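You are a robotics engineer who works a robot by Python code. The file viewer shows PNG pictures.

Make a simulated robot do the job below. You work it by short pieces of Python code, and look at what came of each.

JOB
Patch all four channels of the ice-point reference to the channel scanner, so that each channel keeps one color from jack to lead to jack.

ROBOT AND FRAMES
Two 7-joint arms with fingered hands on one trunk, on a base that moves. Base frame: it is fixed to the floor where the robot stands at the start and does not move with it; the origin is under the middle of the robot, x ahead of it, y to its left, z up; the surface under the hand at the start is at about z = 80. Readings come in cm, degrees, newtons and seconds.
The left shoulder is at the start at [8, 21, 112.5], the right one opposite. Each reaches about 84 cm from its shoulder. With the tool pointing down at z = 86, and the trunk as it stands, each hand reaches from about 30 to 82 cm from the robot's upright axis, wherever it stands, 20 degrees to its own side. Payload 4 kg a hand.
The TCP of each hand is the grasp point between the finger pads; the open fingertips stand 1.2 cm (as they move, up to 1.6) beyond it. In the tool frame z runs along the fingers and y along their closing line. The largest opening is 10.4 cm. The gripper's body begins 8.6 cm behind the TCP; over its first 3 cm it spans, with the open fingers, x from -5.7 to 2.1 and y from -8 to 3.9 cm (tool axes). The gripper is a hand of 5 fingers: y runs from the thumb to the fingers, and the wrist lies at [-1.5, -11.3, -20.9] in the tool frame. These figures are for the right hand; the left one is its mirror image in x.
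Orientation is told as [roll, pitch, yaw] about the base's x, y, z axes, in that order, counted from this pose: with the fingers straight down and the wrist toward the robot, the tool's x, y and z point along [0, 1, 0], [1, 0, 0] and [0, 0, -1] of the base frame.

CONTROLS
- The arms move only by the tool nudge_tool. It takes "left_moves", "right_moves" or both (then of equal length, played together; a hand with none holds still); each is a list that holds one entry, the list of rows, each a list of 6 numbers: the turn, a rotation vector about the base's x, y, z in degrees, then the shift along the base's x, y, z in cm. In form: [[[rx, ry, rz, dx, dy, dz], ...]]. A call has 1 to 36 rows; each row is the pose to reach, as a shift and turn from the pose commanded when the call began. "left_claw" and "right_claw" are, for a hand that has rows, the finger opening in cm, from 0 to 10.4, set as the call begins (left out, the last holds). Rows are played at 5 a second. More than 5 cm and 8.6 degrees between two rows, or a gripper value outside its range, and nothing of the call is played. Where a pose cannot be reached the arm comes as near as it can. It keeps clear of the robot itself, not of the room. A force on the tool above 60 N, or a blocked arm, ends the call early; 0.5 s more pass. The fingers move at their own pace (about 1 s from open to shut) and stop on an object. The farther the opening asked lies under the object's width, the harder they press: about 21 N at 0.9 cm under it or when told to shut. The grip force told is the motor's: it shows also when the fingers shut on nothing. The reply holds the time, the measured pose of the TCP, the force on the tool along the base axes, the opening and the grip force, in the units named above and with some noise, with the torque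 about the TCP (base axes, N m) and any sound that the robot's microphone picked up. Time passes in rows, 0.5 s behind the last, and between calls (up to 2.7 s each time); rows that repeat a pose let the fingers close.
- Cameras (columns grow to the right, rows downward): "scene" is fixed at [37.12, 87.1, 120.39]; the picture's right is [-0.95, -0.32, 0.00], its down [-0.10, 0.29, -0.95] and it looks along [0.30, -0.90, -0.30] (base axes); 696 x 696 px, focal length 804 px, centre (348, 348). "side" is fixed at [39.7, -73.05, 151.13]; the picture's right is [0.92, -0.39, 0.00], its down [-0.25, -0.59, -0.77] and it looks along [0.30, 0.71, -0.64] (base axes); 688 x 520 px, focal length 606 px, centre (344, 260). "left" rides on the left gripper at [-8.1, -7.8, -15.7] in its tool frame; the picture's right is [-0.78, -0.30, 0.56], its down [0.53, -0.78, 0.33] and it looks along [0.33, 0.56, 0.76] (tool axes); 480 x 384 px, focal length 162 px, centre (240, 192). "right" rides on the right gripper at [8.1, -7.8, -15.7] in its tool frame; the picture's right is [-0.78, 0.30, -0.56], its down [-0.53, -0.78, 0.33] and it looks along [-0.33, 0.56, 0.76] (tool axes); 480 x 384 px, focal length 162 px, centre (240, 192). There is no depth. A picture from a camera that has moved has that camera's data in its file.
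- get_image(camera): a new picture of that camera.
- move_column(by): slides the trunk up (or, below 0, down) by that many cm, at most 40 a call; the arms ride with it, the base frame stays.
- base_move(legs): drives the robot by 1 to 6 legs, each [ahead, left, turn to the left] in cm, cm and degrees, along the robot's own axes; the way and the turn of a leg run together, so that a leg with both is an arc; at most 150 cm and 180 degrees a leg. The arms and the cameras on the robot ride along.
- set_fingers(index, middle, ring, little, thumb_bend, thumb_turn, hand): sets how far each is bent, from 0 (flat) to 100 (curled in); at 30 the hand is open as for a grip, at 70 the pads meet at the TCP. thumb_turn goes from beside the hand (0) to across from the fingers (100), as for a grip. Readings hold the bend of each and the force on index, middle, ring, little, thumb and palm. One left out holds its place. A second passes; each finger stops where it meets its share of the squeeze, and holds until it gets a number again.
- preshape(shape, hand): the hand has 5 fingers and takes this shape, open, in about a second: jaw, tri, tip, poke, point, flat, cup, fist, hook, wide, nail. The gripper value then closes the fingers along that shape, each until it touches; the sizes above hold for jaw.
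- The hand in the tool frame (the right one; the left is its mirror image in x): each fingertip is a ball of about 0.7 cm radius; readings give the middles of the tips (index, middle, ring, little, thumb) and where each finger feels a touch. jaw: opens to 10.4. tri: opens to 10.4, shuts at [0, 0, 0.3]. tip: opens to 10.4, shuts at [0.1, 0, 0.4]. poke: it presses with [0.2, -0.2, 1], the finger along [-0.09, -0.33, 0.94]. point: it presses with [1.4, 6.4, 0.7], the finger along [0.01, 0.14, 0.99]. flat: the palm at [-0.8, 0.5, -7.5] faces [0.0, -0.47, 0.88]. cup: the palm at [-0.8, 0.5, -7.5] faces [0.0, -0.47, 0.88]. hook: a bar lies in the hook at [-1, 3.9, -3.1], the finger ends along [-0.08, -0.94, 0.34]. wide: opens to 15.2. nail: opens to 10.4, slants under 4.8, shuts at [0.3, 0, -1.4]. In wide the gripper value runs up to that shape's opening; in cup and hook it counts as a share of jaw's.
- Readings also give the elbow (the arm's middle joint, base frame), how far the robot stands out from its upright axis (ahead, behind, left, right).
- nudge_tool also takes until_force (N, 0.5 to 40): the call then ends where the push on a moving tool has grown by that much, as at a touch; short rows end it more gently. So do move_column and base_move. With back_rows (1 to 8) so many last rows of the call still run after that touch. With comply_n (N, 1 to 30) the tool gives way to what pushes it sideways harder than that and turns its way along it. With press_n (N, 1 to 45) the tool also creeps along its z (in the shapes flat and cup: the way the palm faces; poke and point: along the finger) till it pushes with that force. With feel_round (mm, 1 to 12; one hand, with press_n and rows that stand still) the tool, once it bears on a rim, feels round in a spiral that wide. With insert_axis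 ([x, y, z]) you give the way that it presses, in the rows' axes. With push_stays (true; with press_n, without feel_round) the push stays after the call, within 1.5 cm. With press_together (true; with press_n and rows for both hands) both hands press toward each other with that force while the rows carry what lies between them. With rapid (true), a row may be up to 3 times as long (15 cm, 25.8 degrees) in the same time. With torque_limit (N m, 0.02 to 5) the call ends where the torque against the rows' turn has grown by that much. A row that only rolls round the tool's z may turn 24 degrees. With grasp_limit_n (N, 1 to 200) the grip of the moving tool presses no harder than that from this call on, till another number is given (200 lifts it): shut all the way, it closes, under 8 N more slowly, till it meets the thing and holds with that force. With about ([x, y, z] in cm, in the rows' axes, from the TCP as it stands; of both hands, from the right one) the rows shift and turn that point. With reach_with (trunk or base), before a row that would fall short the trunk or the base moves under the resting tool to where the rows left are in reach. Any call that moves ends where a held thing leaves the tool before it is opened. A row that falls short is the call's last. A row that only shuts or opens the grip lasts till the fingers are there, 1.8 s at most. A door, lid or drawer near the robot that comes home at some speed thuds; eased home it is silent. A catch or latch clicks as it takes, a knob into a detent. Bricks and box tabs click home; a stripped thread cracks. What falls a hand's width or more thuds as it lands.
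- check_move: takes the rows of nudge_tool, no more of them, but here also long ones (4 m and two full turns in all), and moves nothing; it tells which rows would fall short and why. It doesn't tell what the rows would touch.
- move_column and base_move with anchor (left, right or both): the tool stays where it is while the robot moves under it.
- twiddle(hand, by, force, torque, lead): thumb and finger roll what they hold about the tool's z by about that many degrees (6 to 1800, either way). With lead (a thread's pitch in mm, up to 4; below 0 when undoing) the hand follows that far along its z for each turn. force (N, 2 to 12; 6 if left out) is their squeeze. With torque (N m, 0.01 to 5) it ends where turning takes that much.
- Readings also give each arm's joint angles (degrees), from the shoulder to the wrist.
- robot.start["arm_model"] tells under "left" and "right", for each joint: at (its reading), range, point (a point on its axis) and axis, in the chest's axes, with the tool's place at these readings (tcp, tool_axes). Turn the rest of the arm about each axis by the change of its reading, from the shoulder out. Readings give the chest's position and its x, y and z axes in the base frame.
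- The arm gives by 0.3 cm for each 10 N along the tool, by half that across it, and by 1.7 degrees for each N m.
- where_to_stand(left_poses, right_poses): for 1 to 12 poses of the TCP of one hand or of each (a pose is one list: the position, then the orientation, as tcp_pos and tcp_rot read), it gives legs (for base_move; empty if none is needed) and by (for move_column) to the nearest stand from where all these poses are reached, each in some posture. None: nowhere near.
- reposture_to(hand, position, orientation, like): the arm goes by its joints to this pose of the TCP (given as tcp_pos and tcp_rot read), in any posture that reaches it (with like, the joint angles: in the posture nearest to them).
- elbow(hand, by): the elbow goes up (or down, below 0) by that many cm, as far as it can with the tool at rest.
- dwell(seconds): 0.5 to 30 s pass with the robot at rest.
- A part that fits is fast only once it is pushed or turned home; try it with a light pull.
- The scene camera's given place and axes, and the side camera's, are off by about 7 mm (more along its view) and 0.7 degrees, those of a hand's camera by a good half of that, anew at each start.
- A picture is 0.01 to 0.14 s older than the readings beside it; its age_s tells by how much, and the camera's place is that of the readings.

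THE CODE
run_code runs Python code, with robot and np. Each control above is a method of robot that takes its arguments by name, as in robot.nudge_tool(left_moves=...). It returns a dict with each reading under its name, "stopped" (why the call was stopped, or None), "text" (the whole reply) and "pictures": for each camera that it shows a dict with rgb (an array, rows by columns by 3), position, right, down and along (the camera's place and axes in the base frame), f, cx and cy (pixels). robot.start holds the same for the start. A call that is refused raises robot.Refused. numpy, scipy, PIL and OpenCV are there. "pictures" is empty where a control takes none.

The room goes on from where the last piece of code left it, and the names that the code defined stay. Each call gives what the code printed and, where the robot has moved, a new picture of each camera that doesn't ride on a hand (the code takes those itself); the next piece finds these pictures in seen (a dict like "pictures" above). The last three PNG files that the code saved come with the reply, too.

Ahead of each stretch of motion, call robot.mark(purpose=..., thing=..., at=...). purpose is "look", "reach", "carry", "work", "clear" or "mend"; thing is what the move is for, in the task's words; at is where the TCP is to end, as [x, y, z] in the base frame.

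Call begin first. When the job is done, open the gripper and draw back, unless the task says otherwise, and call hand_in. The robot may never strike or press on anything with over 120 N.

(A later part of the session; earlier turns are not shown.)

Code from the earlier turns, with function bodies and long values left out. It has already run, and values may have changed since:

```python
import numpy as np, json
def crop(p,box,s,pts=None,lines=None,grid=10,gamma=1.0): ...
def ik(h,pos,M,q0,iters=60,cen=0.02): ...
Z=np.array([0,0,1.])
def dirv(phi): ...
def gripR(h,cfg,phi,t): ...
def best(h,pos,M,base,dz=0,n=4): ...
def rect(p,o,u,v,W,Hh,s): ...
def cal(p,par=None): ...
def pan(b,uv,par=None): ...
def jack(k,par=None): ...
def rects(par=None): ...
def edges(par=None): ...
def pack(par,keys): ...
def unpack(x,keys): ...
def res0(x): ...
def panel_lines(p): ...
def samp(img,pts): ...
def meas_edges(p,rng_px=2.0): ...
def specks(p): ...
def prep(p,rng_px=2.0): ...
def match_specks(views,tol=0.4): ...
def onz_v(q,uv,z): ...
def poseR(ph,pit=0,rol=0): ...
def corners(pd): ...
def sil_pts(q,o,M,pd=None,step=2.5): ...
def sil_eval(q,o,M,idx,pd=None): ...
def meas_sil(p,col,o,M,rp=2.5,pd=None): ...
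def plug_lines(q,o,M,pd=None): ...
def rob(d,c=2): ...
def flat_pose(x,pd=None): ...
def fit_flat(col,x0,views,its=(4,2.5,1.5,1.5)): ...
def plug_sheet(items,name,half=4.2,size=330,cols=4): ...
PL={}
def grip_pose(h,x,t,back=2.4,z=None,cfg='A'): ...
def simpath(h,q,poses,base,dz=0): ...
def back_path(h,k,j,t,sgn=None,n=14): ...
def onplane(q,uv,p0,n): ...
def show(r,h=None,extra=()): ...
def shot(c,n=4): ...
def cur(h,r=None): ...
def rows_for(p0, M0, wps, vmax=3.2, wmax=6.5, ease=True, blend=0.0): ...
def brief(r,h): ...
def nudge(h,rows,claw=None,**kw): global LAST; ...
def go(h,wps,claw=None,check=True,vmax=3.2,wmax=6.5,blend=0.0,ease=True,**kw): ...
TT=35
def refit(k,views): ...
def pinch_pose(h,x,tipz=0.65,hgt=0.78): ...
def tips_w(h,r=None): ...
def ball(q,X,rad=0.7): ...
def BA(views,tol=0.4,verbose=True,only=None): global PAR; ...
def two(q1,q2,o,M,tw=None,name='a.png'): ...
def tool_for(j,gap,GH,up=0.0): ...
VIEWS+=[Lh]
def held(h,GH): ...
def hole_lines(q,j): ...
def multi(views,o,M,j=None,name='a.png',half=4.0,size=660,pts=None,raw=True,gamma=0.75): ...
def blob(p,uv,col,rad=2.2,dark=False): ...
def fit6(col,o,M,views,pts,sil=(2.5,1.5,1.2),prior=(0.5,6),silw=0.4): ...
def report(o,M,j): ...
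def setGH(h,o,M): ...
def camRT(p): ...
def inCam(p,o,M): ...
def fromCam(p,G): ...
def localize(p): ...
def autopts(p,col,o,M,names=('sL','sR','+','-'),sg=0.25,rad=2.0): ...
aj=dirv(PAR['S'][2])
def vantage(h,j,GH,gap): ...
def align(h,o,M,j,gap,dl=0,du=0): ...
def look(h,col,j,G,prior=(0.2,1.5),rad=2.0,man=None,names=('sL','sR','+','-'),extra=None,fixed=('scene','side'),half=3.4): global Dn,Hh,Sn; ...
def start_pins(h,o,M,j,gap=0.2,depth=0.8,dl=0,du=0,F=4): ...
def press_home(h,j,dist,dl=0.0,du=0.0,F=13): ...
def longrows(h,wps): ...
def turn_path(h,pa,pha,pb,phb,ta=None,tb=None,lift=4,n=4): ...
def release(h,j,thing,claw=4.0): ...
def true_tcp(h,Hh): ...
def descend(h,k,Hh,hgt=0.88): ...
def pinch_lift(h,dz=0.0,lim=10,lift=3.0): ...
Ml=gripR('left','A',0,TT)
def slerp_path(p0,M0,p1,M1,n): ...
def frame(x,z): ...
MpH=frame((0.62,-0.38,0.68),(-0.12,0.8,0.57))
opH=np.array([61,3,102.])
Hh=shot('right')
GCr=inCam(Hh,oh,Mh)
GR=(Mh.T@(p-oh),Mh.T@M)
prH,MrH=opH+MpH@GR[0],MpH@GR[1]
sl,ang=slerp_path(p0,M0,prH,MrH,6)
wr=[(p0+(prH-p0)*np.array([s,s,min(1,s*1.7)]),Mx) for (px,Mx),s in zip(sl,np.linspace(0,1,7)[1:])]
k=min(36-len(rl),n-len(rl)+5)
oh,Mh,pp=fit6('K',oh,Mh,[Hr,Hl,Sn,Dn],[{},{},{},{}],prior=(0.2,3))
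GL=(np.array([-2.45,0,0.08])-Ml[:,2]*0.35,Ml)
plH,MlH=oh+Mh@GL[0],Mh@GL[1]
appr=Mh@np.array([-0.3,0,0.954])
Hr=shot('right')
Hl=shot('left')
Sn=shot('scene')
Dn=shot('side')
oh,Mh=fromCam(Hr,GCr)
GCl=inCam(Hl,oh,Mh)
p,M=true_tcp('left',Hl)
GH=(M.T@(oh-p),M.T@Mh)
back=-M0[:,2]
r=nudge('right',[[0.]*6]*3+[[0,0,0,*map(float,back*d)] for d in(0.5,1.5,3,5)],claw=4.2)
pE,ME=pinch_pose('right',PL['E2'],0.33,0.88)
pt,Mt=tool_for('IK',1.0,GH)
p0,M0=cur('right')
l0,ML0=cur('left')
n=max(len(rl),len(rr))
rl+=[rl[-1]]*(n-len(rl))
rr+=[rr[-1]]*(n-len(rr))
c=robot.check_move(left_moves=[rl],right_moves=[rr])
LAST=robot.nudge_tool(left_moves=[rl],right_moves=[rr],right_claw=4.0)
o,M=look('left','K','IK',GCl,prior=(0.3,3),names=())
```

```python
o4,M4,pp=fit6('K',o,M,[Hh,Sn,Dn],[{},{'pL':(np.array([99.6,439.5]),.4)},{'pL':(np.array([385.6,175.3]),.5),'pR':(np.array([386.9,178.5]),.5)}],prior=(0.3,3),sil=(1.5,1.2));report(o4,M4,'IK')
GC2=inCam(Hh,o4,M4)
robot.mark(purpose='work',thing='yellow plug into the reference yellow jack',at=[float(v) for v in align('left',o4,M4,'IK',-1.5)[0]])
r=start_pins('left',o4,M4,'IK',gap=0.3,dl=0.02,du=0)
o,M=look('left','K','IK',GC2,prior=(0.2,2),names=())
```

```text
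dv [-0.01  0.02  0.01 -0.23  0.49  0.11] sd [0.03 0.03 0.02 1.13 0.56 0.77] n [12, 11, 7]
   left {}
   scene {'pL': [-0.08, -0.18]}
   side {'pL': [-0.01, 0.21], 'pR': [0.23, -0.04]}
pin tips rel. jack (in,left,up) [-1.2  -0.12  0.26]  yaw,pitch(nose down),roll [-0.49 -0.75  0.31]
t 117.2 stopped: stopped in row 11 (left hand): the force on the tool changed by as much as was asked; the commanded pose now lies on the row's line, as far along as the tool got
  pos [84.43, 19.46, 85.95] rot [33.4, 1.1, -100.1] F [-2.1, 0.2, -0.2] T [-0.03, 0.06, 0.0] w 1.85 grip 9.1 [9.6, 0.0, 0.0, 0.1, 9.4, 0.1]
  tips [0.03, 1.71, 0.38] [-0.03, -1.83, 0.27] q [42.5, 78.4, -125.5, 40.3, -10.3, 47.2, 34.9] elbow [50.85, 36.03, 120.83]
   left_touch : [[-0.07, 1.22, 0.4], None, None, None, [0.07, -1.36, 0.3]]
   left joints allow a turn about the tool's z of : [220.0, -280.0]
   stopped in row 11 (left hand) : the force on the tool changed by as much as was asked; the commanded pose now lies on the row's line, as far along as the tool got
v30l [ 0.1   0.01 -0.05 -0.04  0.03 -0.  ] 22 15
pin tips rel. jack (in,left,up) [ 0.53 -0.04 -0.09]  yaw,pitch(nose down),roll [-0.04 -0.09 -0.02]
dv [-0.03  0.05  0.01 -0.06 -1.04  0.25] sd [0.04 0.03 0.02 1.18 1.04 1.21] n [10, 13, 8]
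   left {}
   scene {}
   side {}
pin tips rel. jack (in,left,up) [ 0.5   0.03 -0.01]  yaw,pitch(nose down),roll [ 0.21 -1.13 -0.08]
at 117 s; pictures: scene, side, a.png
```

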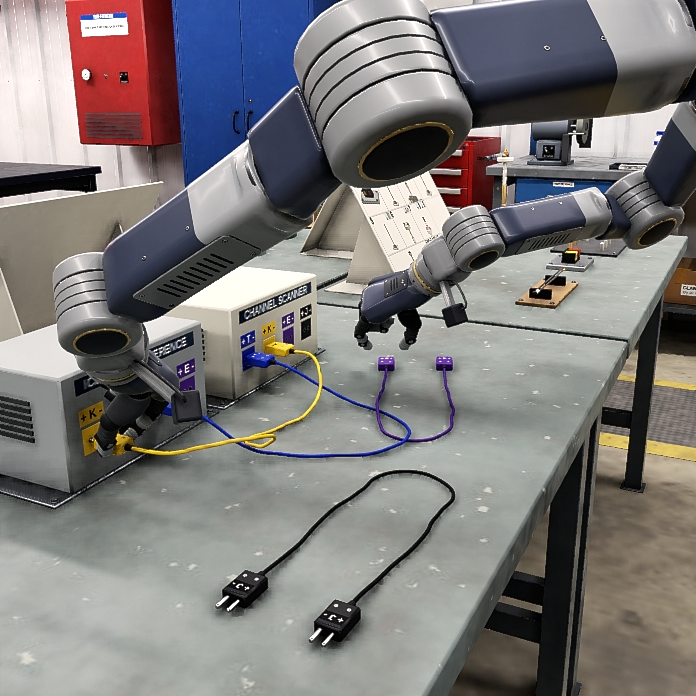

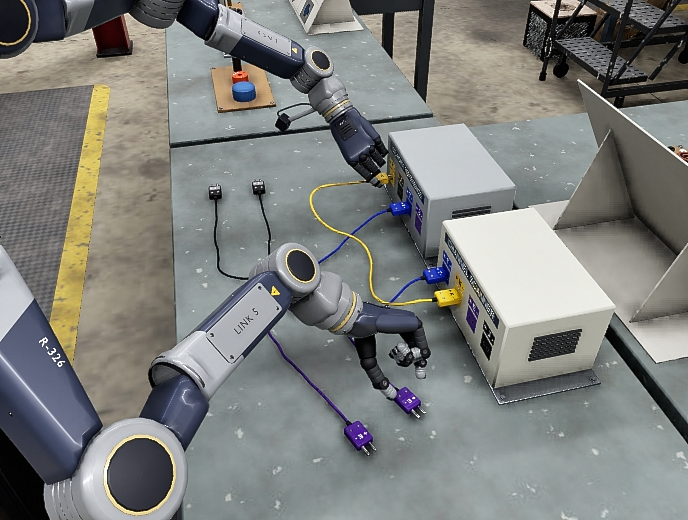

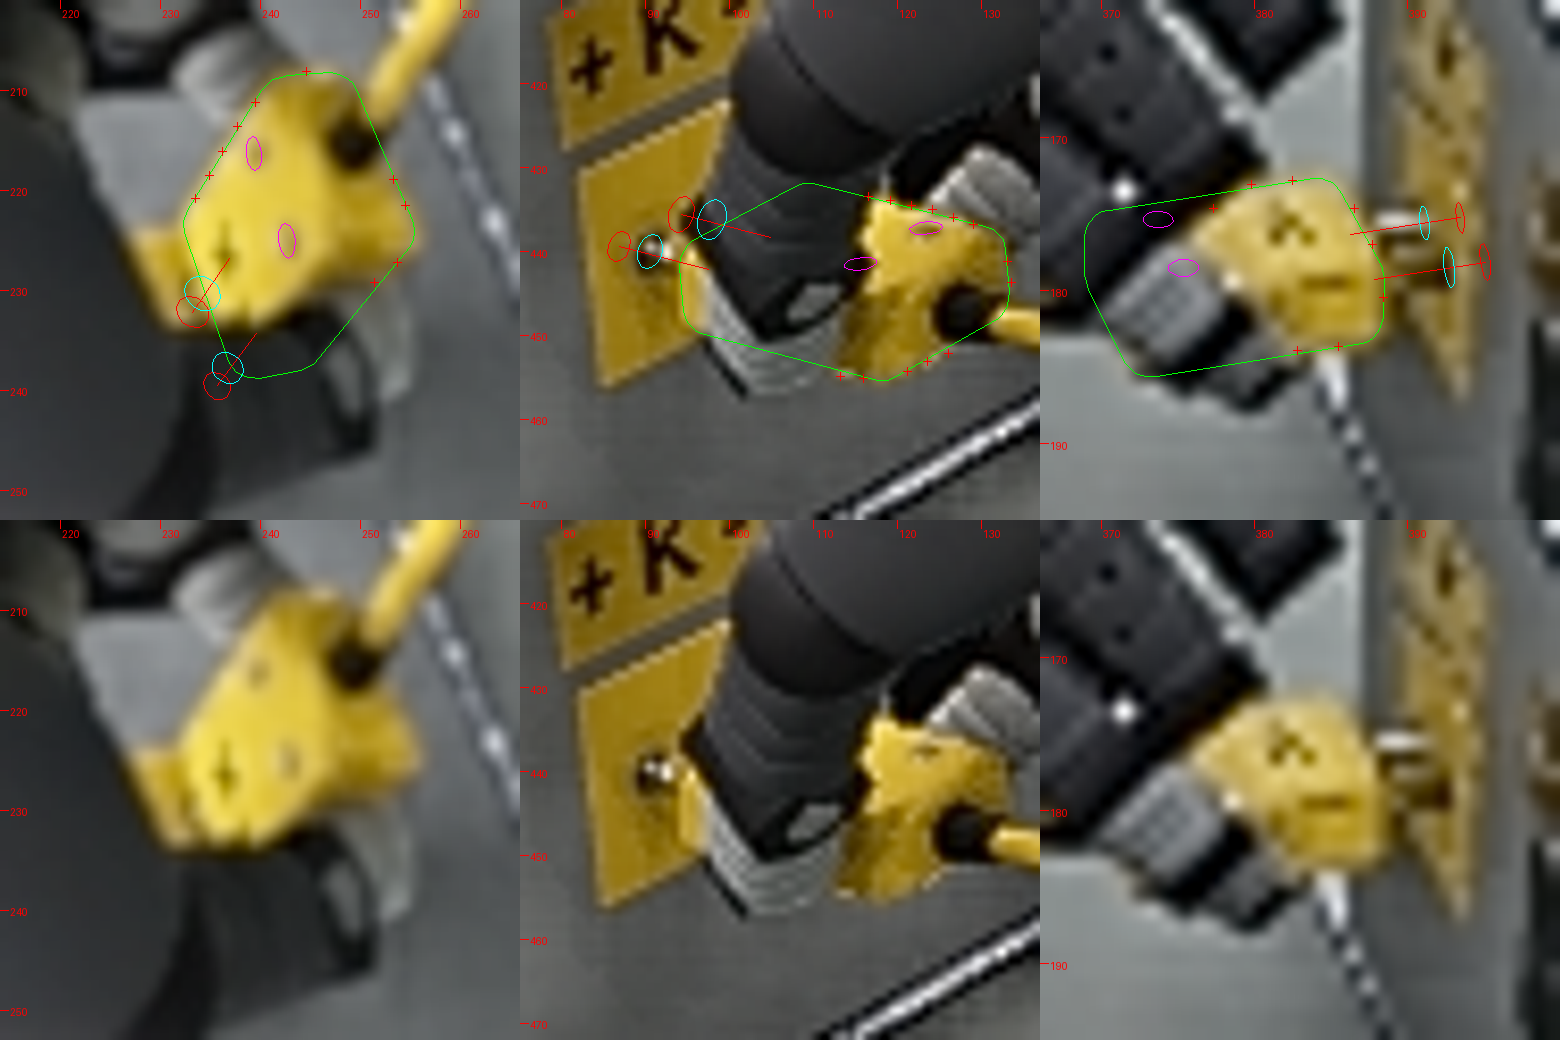

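```python
r=press_home('left','IK',2.1,dl=0.15,du=0.03,F=14)
o,M=look('left','K','IK',GC2,prior=(0.3,2),names=())
assert r.get('heard')=='snap' or 'snap' in str(r.get('heard'))
release('left','IK','yellow plug in the reference',claw=3.8)
x=refit('J2',[Sn,Dn]);p0,M0=cur('left');p,M=pinch_pose('left',PL['J2'],0.35,0.88)
robot.mark(purpose='reach',thing='black lead plug',at=[float(v) for v in p])
w=turn_path('left',p0,-9,p+Z*5.5,PL['J2'][2],lift=2.5,n=4)+[(p+Z*3,M)]
r=go('left',w,claw=4.0,blend=0.6)
Hr=shot('right');Sn=shot('scene');Dn=shot('side');localize(Hr)
Hr['sig']=np.array([.06,.06,.06,.08,.08,.08]);VIEWS.append(Hr);BA(VIEWS,0.4,True)
x=refit('E2',[Hr,Sn,Dn]);refit('E1',[Hr,Sn,Dn])
tw=tips_w('right');q=cal(Hr)
crop(q,(80,130,320,330),5,lines=plug_lines(q,*flat_pose(x))+plug_lines(q,*flat_pose(PL['E1']))+[ball(q,tw[0]),ball(q,tw[4])],gamma=0.9).save('b.png')
```

```text
t 120.3 stopped: stopped in row 13 (left hand): the force on the tool changed by as much as was asked; the commanded pose now lies on the row's line, as far along as the tool got
  pos [85.49, 19.32, 85.77] rot [33.0, 1.0, -100.5] F [-6.4, 1.0, -0.5] T [-0.03, 0.05, -0.01] w 1.74 grip 20.8 [22.3, 0.0, 0.0, 0.0, 22.0, 0.1]
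  tips [-0.01, 1.58, 0.46] [-0.13, -1.83, 0.32] q [39.6, 77.3, -124.8, 34.6, -10.4, 50.5, 35.4] elbow [51.62, 34.46, 120.22]
   left_touch : [[0.0, 1.21, 0.39], None, None, None, [0.02, -1.33, 0.26]]
   left joints allow a turn about the tool's z of : [220.0, -280.0]
   heard : snap
   stopped in row 13 (left hand) : the force on the tool changed by as much as was asked; the commanded pose now lies on the row's line, as far along as the tool got
v31l [-0.02 -0.07  0.01 -0.    0.03 -0.01] 26 17
pin tips rel. jack (in,left,up) [ 1.6  -0.06 -0.03]  yaw,pitch(nose down),roll [-0.49  0.27 -0.08]
dv [-0.11  0.04  0.03 -0.38 -1.   -0.43] sd [0.05 0.04 0.03 1.14 1.14 1.29] n [9, 13, 5]
   left {}
   scene {}
   side {}
pin tips rel. jack (in,left,up) [ 1.49 -0.04  0.06]  yaw,pitch(nose down),roll [-0.92 -0.73 -0.46]
t 121.9 stopped: None
  pos [83.14, 19.79, 88.84] rot [33.1, 1.2, -100.3] F [-0.7, 0.5, -0.4] T [0.01, 0.05, -0.01] w 3.65 grip 0.0 [0.0, 0.1, 0.0, 0.1, 0.1, 0.1]
  tips [-0.04, 2.67, 0.38] [0.01, -2.67, 0.22] q [46.8, 83.8, -125.8, 49.4, -11.4, 45.1, 38.0] elbow [50.03, 37.74, 123.7]
   left joints allow a turn about the tool's z of : [220.0, -280.0]
J2 [64.21 34.67 78.09 -0.01] 0.07 [19, 5]
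t 125.9 stopped: None
  pos [63.66, 32.25, 84.26] rot [35.0, 0.0, -11.8] F [0.6, -0.2, -0.2] T [0.0, -0.02, 0.0] w 3.8 grip 0.1 [0.1, 0.0, 0.0, 0.0, 0.1, 0.1]
  tips [0.04, 2.7, 0.36] [-0.02, -2.81, 0.38] q [76.4, 73.6, -133.7, 105.2, -0.8, -61.8, 63.3] elbow [37.18, 45.65, 118.5]
   left joints allow a turn about the tool's z of : [40.0, -190.0]
v32r [-0.07 -0.06 -0.05 -0.04 -0.03 -0.03] 59 10
scene [-0.01 -0.7   0.71  0.02  0.76  0.71] +- [0.09 0.04 0.08 0.01 0.06 0.02]
side [ 0.21  0.19  0.48 -0.17 -0.68 -0.08] +- [0.1  0.06 0.09 0.03 0.05 0.04]
left [-0.08  0.09 -0.5   0.04 -0.   -0.08] +- [0.04 0.03 0.03 0.06 0.04 0.04]
right [-0.03  0.38  0.35  0.01 -0.07 -0.05] +- [0.05 0.04 0.05 0.06 0.06 0.06]
I [87.8  18.94 -9.04] +- [0.04 0.04 0.06]
S [ 83.07 -10.68  -9.04] +- [0.03 0.03 0.06]
zj [85.52] +- [0.04]
zt [80.01] +- [0.04]
dims [5.4  1.58 1.49 1.79 1.89 3.66 9.98 5.38 7.17] +- [0.   0.   0.01 0.   0.01 0.01 0.01 0.01 0.01]
left v11l 66 edge med 0.13 16 speck med 0.10 [-0.05 -0.01  0.1   0.01  0.03  0.05]
left v12l 78 edge med 0.08 15 speck med 0.06 [ 0.05 -0.06  0.05  0.01 -0.02 -0.03]
left v15l 81 edge med 0.09 15 speck med 0.09 [-0.    0.02 -0.01 -0.06  0.06 -0.  ]
left v19l 0 edge med 0.00 16 speck med 0.04 [ 0.03  0.1  -0.11 -0.01 -0.03 -0.04]
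right v23r 2 edge med 0.12 17 speck med 0.06 [ 0.01 -0.07  0.03  0.   -0.04  0.02]
right v32r 59 edge med 0.08 8 speck med 0.08 [-0.04 -0.03 -0.03 -0.03 -0.02 -0.03]
E2 [ 68.23 -29.22 -75.05  -0.02] 0.15 [16, 0, 17]
E1 [ 59.56 -31.85 -78.24   0.01] 0.13 [22, 0, 15]
at 126 s; pictures: scene, side, a.png, b.png
```

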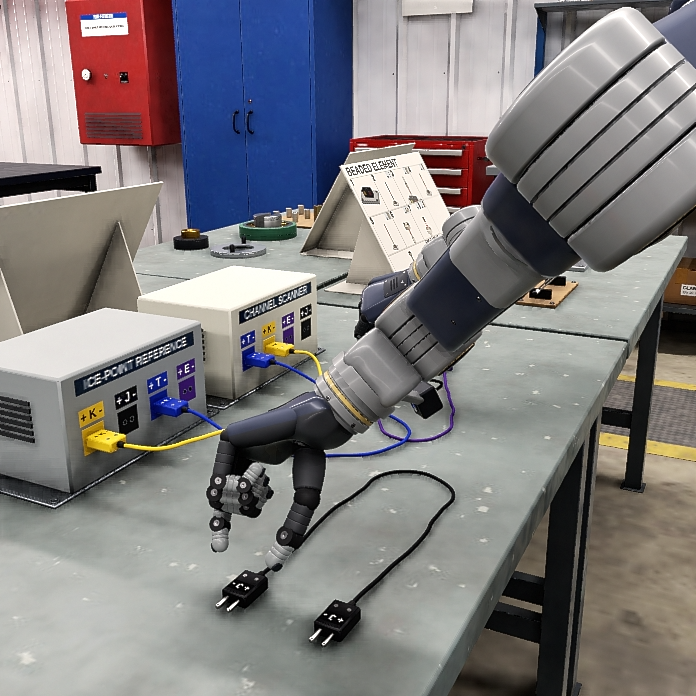

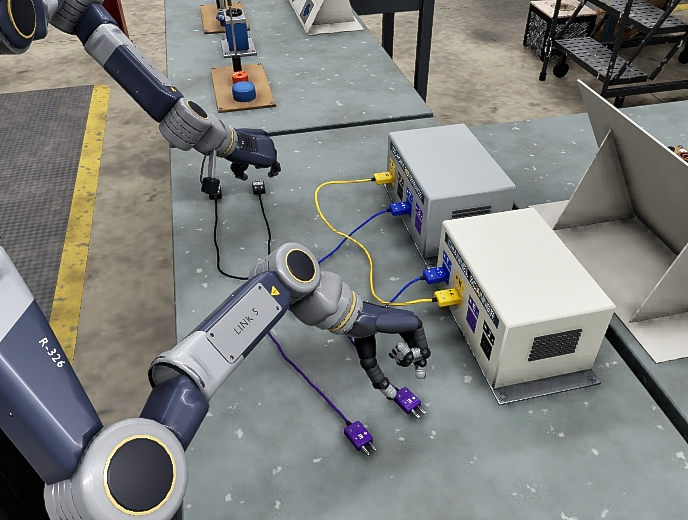

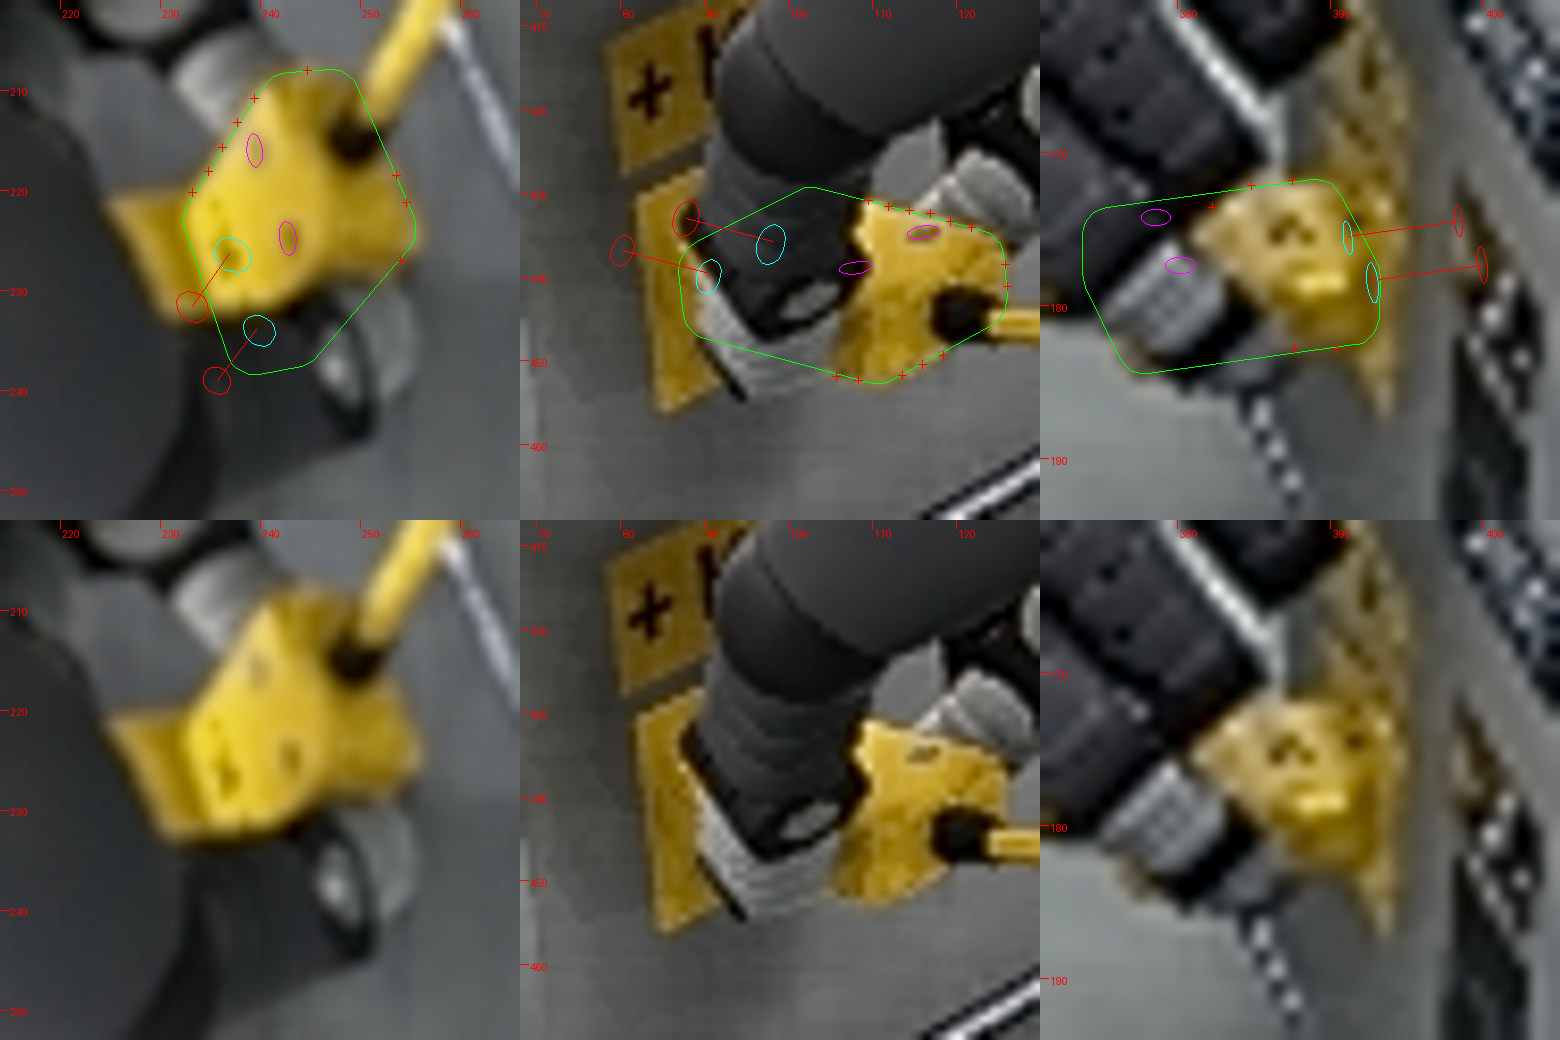

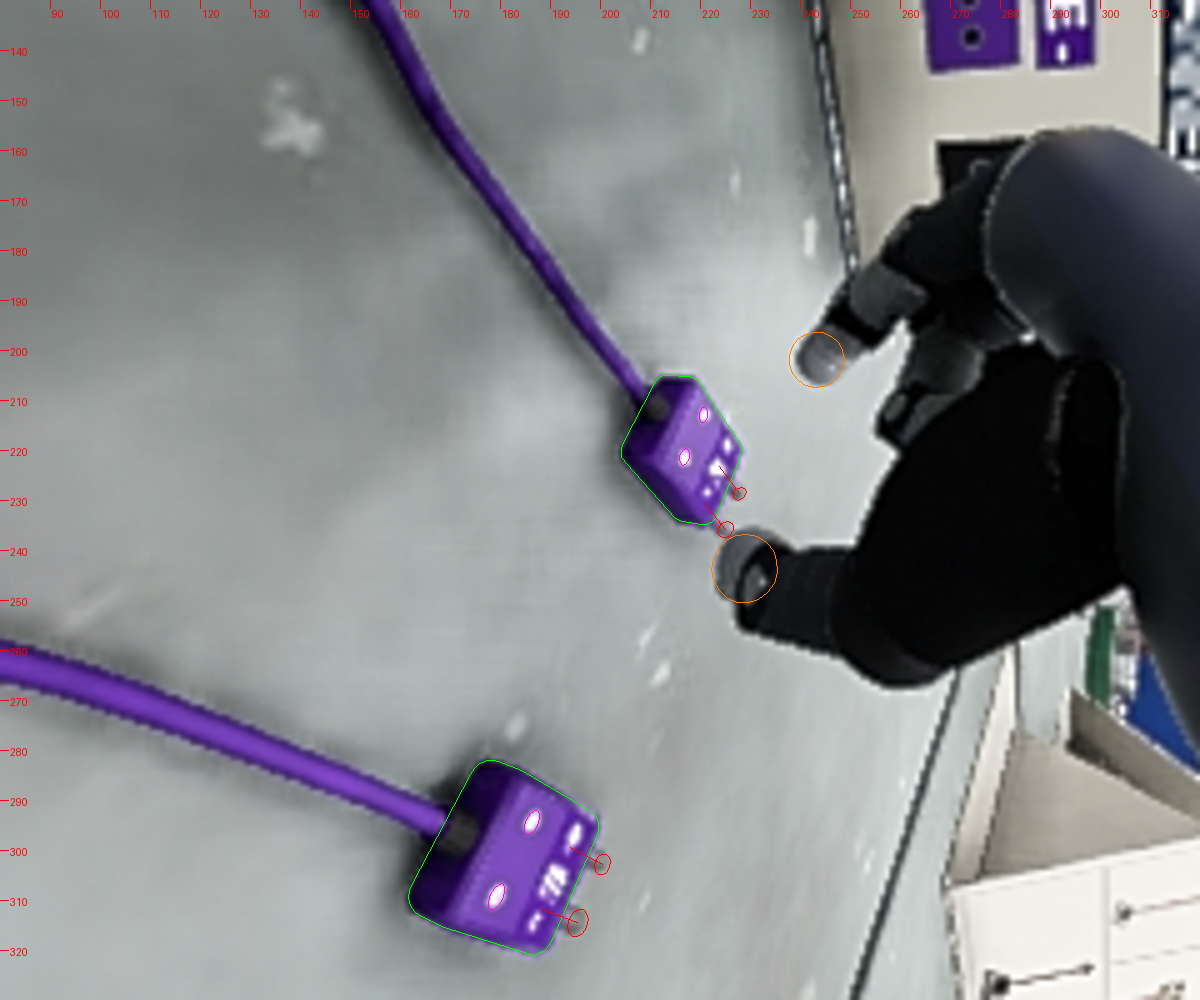

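```python
PL['E2'][2]=-74.6
pk,Mk=pinch_pose('right',PL['E2'],0.35,0.88)
robot.mark(purpose='reach',thing='purple lead plug',at=[float(v) for v in pk])
GH,pk,Mk=descend('right','E2',Hr);GH[0][1]=0.03
pt,Mt=tool_for('IE',1.0,GH)
robot.mark(purpose='carry',thing='purple lead plug to the reference purple jack',at=[float(v) for v in tool_for('IE',-1.5,GH)[0]])
pinch_lift('right',dz=0.05 if LAST['stopped'] else -0.03,lift=2.5)
p0,M0=cur('right');ph=PL['E2'][2]
pts=[np.array(v,float) for v in[(70.5,-24.5,87),(74,-18,90),(76,-9,90.5),(77.5,0,88.8)]]
w=[(pp_,gripR('right','A',ph+(-9-ph)*s,TT)) for pp_,s in zip(pts,(0.3,0.65,0.9,1.0))]+[(pt-aj*1.0+Z*0.4,Mt),(pt,Mt)]
r=go('right',w,vmax=2.2,wmax=5,blend=0.6)
Hh=shot('right');localize(Hh);p,M=true_tcp('right',Hh);GCr=inCam(Hh,p+M@GH[0],M@GH[1])
o,M=look('right','E','IE',GCr,prior=(0.3,3),rad=2.3)
```

```text
t 127.5 stopped: None
  pos [67.65, -26.82, 81.29] rot [-35.0, 0.0, 15.6] F [0.0, 0.3, -0.5] T [0.03, 0.04, -0.01] w 4.06 grip 0.0 [0.1, 0.0, 0.0, 0.0, 0.1, 0.0]
  tips [-0.02, 2.72, 0.41] [-0.01, -2.82, 0.31] q [41.5, 40.6, -96.7, 83.0, -7.8, -62.3, 29.1] elbow [31.35, -39.82, 102.71]
   right joints allow a turn about the tool's z of : [120.0, -140.0]
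t 130.8 stopped: None
  pos [67.59, -26.98, 83.78] rot [-35.0, 0.0, 15.6] F [-0.1, 0.1, 0.2] T [0.01, 0.0, -0.01] w 2.11 grip 10.1 [9.4, 0.0, 0.0, 0.1, 9.4, 0.0]
  tips [0.03, 1.55, 0.39] [-0.04, -1.94, 0.26] q [41.8, 42.1, -95.2, 86.8, -5.5, -65.5, 26.6] elbow [31.93, -40.07, 103.53]
   right_touch : [[0.03, 1.05, 0.37], None, None, None, [0.04, -1.41, 0.28]]
   right joints allow a turn about the tool's z of : [140.0, -150.0]
t 136.5 stopped: None
  pos [80.53, 3.95, 86.07] rot [-35.0, 0.0, 80.7] F [0.4, 0.5, -0.5] T [0.0, 0.01, 0.03] w 2.11 grip 9.3 [9.3, 0.0, 0.1, 0.0, 9.4, 0.0]
  tips [0.03, 1.55, 0.39] [-0.04, -1.94, 0.26] q [-7.4, 68.6, -99.1, 41.0, 83.9, -18.8, -51.7] elbow [48.29, -25.98, 115.14]
   right_touch : [[-0.04, 1.13, 0.39], None, None, None, [-0.04, -1.41, 0.29]]
   right joints allow a turn about the tool's z of : [0.0, -40.0]
v33r [ 0.02  0.01  0.11  0.09 -0.    0.08] 13 13
v34r [ 0.02  0.01  0.11  0.09 -0.    0.08] 13 13
pin tips rel. jack (in,left,up) [-0.91  0.33  0.15]  yaw,pitch(nose down),roll [-0.18  0.01  0.09]
dv [-0.02 -0.29 -0.24  0.57  0.15 -0.7 ] sd [0.04 0.04 0.02 2.08 1.25 1.69] n [8, 4, 5]
   right {}
   scene {}
   side {}
pin tips rel. jack (in,left,up) [-0.94 -0.01 -0.1 ]  yaw,pitch(nose down),roll [-0.88  0.17  0.65]
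at 137 s; pictures: scene, side, a.png
```

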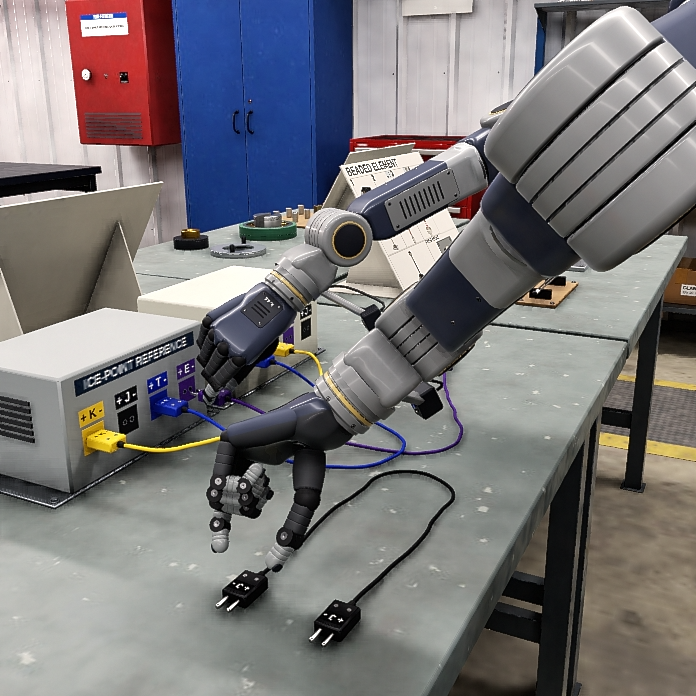

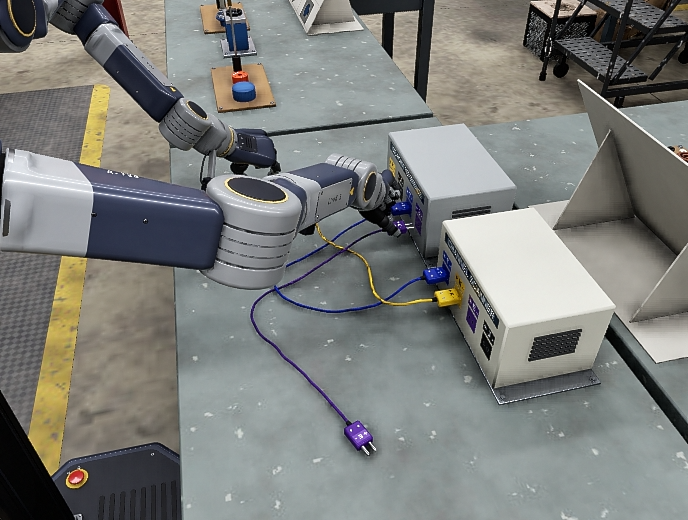

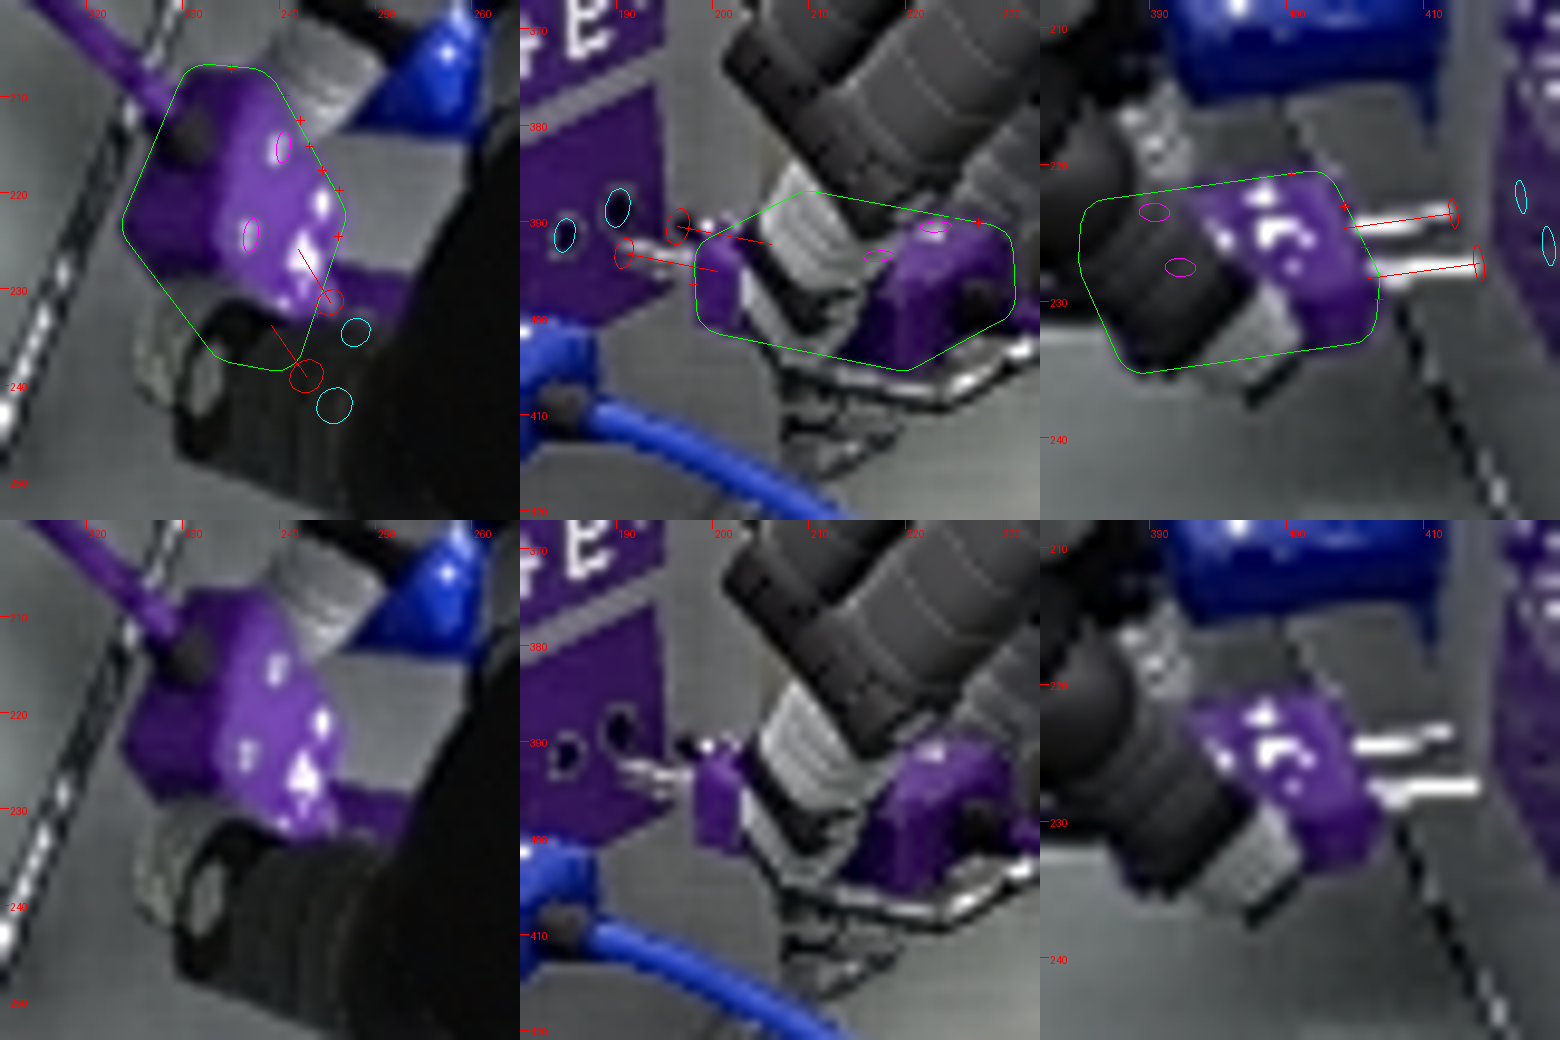

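```python
hp=autopts(Hh,'E',o,M,rad=1.8)
dp=autopts(Dn,'E',o,M,names=('+','-'),sg=0.4,rad=1.5);dp.update({'pL':(np.array([412.1,223.4]),.4),'pR':(np.array([414.0,227.4]),.4)})
sp={'pL':(np.array([191.0,393.0]),.4),'pR':(np.array([196.5,390.5]),.4)}
o4,M4,pp=fit6('E',o,M,[Hh,Sn,Dn],[hp,sp,dp],prior=(0.3,3),sil=(1.5,1.2));tip,e=report(o4,M4,'IE')
assert abs(tip[1])<0.15 and abs(tip[2])<0.25
GCr=inCam(Hh,o4,M4)
robot.mark(purpose='work',thing='purple plug into the reference purple jack',at=[float(v) for v in align('right',o4,M4,'IE',-1.5)[0]])
r=start_pins('right',o4,M4,'IE',gap=0.3,dl=-0.01,du=0)
o,M=look('right','E','IE',GCr,prior=(0.2,2))
```

```text
dv [-0.02 -0.   -0.03  0.31 -1.04  0.31] sd [0.02 0.02 0.02 0.89 0.47 0.6 ] n [7, 4, 5]
   right {'sL': [0.4, -0.65], 'sR': [0.05, 0.27], '+': [-0.26, 0.23], '-': [-0.01, 0.26]}
   scene {'pL': [-0.13, 0.09], 'pR': [-0.08, -0.13]}
   side {'+': [-0.21, -0.13], 'pL': [-0.04, -0.02], 'pR': [-0.05, -0.32]}
pin tips rel. jack (in,left,up) [-0.96  0.01 -0.07]  yaw,pitch(nose down),roll [-0.58 -0.87  0.96]
t 139.4 stopped: stopped in row 10 (right hand): the force on the tool changed by as much as was asked; the commanded pose now lies on the row's line, as far along as the tool got
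  pos [82.0, 3.65, 86.19] rot [-34.1, 1.1, 81.3] F [-2.0, 0.8, 0.1] T [0.04, -0.01, 0.02] w 2.11 grip 9.6 [10.2, 0.0, 0.0, 0.0, 9.6, 0.0]
  tips [0.03, 1.55, 0.39] [-0.04, -1.94, 0.26] q [-10.3, 67.7, -92.7, 33.9, 91.6, -22.9, -65.1] elbow [48.33, -24.67, 114.3]
   right_touch : [[0.02, 1.18, 0.4], None, None, None, [0.02, -1.38, 0.31]]
   right joints allow a turn about the tool's z of : [0.0, -30.0]
   stopped in row 10 (right hand) : the force on the tool changed by as much as was asked; the commanded pose now lies on the row's line, as far along as the tool got
v35r [-0.02 -0.07 -0.09  0.1   0.08 -0.  ] 15 12
pin tips rel. jack (in,left,up) [ 0.46 -0.   -0.08]  yaw,pitch(nose down),roll [ 0.02  0.21 -0.22]
dv [ 0.01  0.02 -0.   -0.31 -1.46 -0.21] sd [0.05 0.03 0.03 0.91 0.86 0.9 ] n [7, 1, 4]
   right {'sL': [0.28, -0.34], 'sR': [-0.08, 0.33], '+': [-0.15, 0.04], '-': [0.09, 0.02]}
   scene {}
   side {}
pin tips rel. jack (in,left,up) [0.47 0.01 0.01]  yaw,pitch(nose down),roll [-0.18 -1.26 -0.53]
at 139 s; pictures: scene, side, a.png
```

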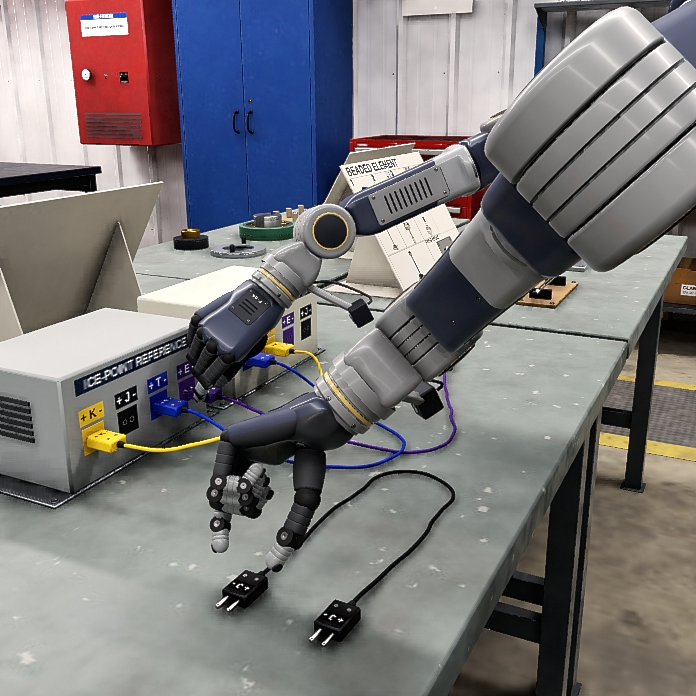

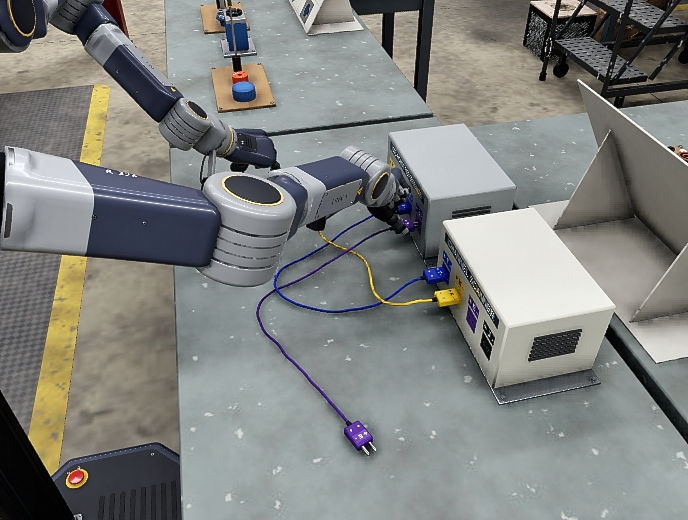

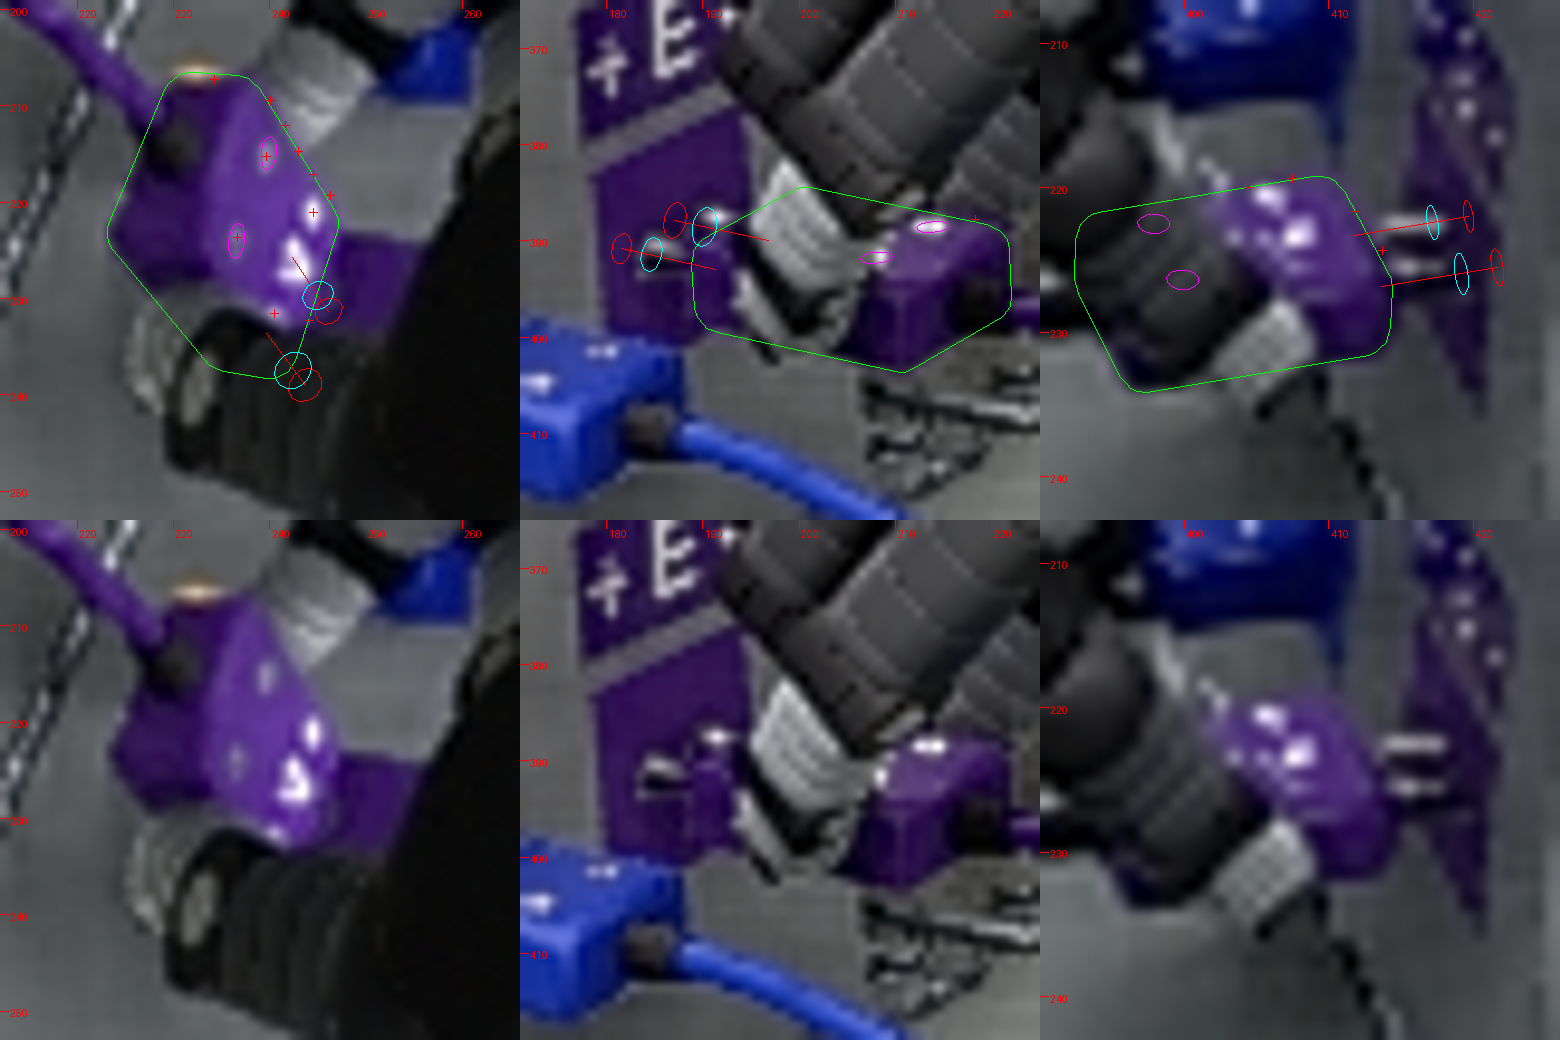

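```python
c=robot.check_move(right_moves=[[[0,0,0,*map(float,aj*2.1)]]]);assert 'every row is in reach' in c['text'],c['text']
r=press_home('right','IE',2.1,dl=-0.12,du=0.0,F=14)
o,M=look('right','E','IE',GCr,prior=(0.3,2))
assert 'snap' in str(r.get('heard'))
release('right','IE','purple plug in the reference',claw=3.7)
x=refit('E1',[Dn]);p0,M0=cur('right');p,M=pinch_pose('right',PL['E1'],0.35,0.88)
robot.mark(purpose='reach',thing='second purple lead plug',at=[float(v) for v in p])
w=turn_path('right',p0,-9,p+Z*5,PL['E1'][2],lift=3.5,n=4)+[(p+Z*2.5,M)]
r=go('right',w,claw=4.0,blend=0.6)
Hr=shot('right');Sn=shot('scene');Dn=shot('side');localize(Hr)
x=refit('E1',[Hr,Dn])
tw=tips_w('right');q=cal(Hr)
crop(q,(80,130,320,330),5,lines=plug_lines(q,*flat_pose(x))+[ball(q,tw[0]),ball(q,tw[4])],gamma=0.9).save('b.png')
```

```text
t 142.7 stopped: stopped in row 13 (right hand): the force on the tool changed by as much as was asked; the commanded pose now lies on the row's line, as far along as the tool got
  pos [83.09, 3.45, 86.14] rot [-33.7, 1.1, 81.5] F [-6.7, -0.2, 1.7] T [0.08, 0.02, -0.04] w 1.9 grip 20.7 [20.2, 0.1, 0.0, 0.1, 21.1, 0.1]
  tips [0.18, 1.44, 0.33] [0.19, -1.96, 0.26] q [-13.3, 67.1, -86.7, 27.2, 96.2, -25.5, -74.7] elbow [48.36, -23.41, 113.87]
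   right_touch : [[0.19, 1.17, 0.36], None, None, None, [0.21, -1.39, 0.33]]
   right joints allow a turn about the tool's z of : [0.0, -20.0]
   heard : snap
   stopped in row 13 (right hand) : the force on the tool changed by as much as was asked; the commanded pose now lies on the row's line, as far along as the tool got
v36r [0.   0.02 0.   0.06 0.12 0.1 ] 17 16
pin tips rel. jack (in,left,up) [ 1.66  0.03 -0.01]  yaw,pitch(nose down),roll [ 0.22  0.57 -0.16]
dv [-0.1   0.08 -0.1  -0.08 -0.12  0.03] sd [0.09 0.05 0.03 1.63 1.46 1.41] n [7, 2, 1]
   right {'+': [-0.13, -0.0]}
   scene {}
   side {}
pin tips rel. jack (in,left,up) [ 1.56  0.11 -0.11]  yaw,pitch(nose down),roll [ 0.25  0.45 -0.24]
t 144.4 stopped: None
  pos [80.85, 3.67, 89.08] rot [-34.1, 0.9, 81.5] F [-0.1, 0.8, -0.1] T [0.0, 0.0, 0.0] w 3.67 grip 0.0 [0.0, 0.0, 0.1, 0.0, 0.0, 0.0]
  tips [0.04, 2.57, 0.44] [0.05, -2.69, 0.29] q [-5.7, 71.2, -96.0, 43.9, 83.2, -24.5, -52.2] elbow [48.75, -26.65, 116.13]
   right joints allow a turn about the tool's z of : [0.0, -40.0]
E1 [ 59.62 -31.84 -78.32  -0.  ] 0.18 [21]
t 148.7 stopped: None
  pos [59.09, -29.51, 83.88] rot [-34.8, 0.1, 11.4] F [1.3, -0.6, 0.8] T [-0.02, -0.02, -0.01] w 3.98 grip 0.0 [0.1, 0.0, 0.1, 0.0, 0.0, 0.0]
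  tips [0.05, 2.69, 0.42] [0.0, -2.81, 0.27] q [55.2, 51.7, -119.0, 101.8, -5.8, -72.8, 45.0] elbow [29.5, -45.66, 107.94]
   right joints allow a turn about the tool's z of : [170.0, -220.0]
v37r [ 0.   -0.03  0.02  0.04  0.    0.08] 52 16
E1 [ 59.58 -31.86 -78.1   -0.01] 0.14 [14, 14]
at 149 s; pictures: scene, side, a.png, b.png
```

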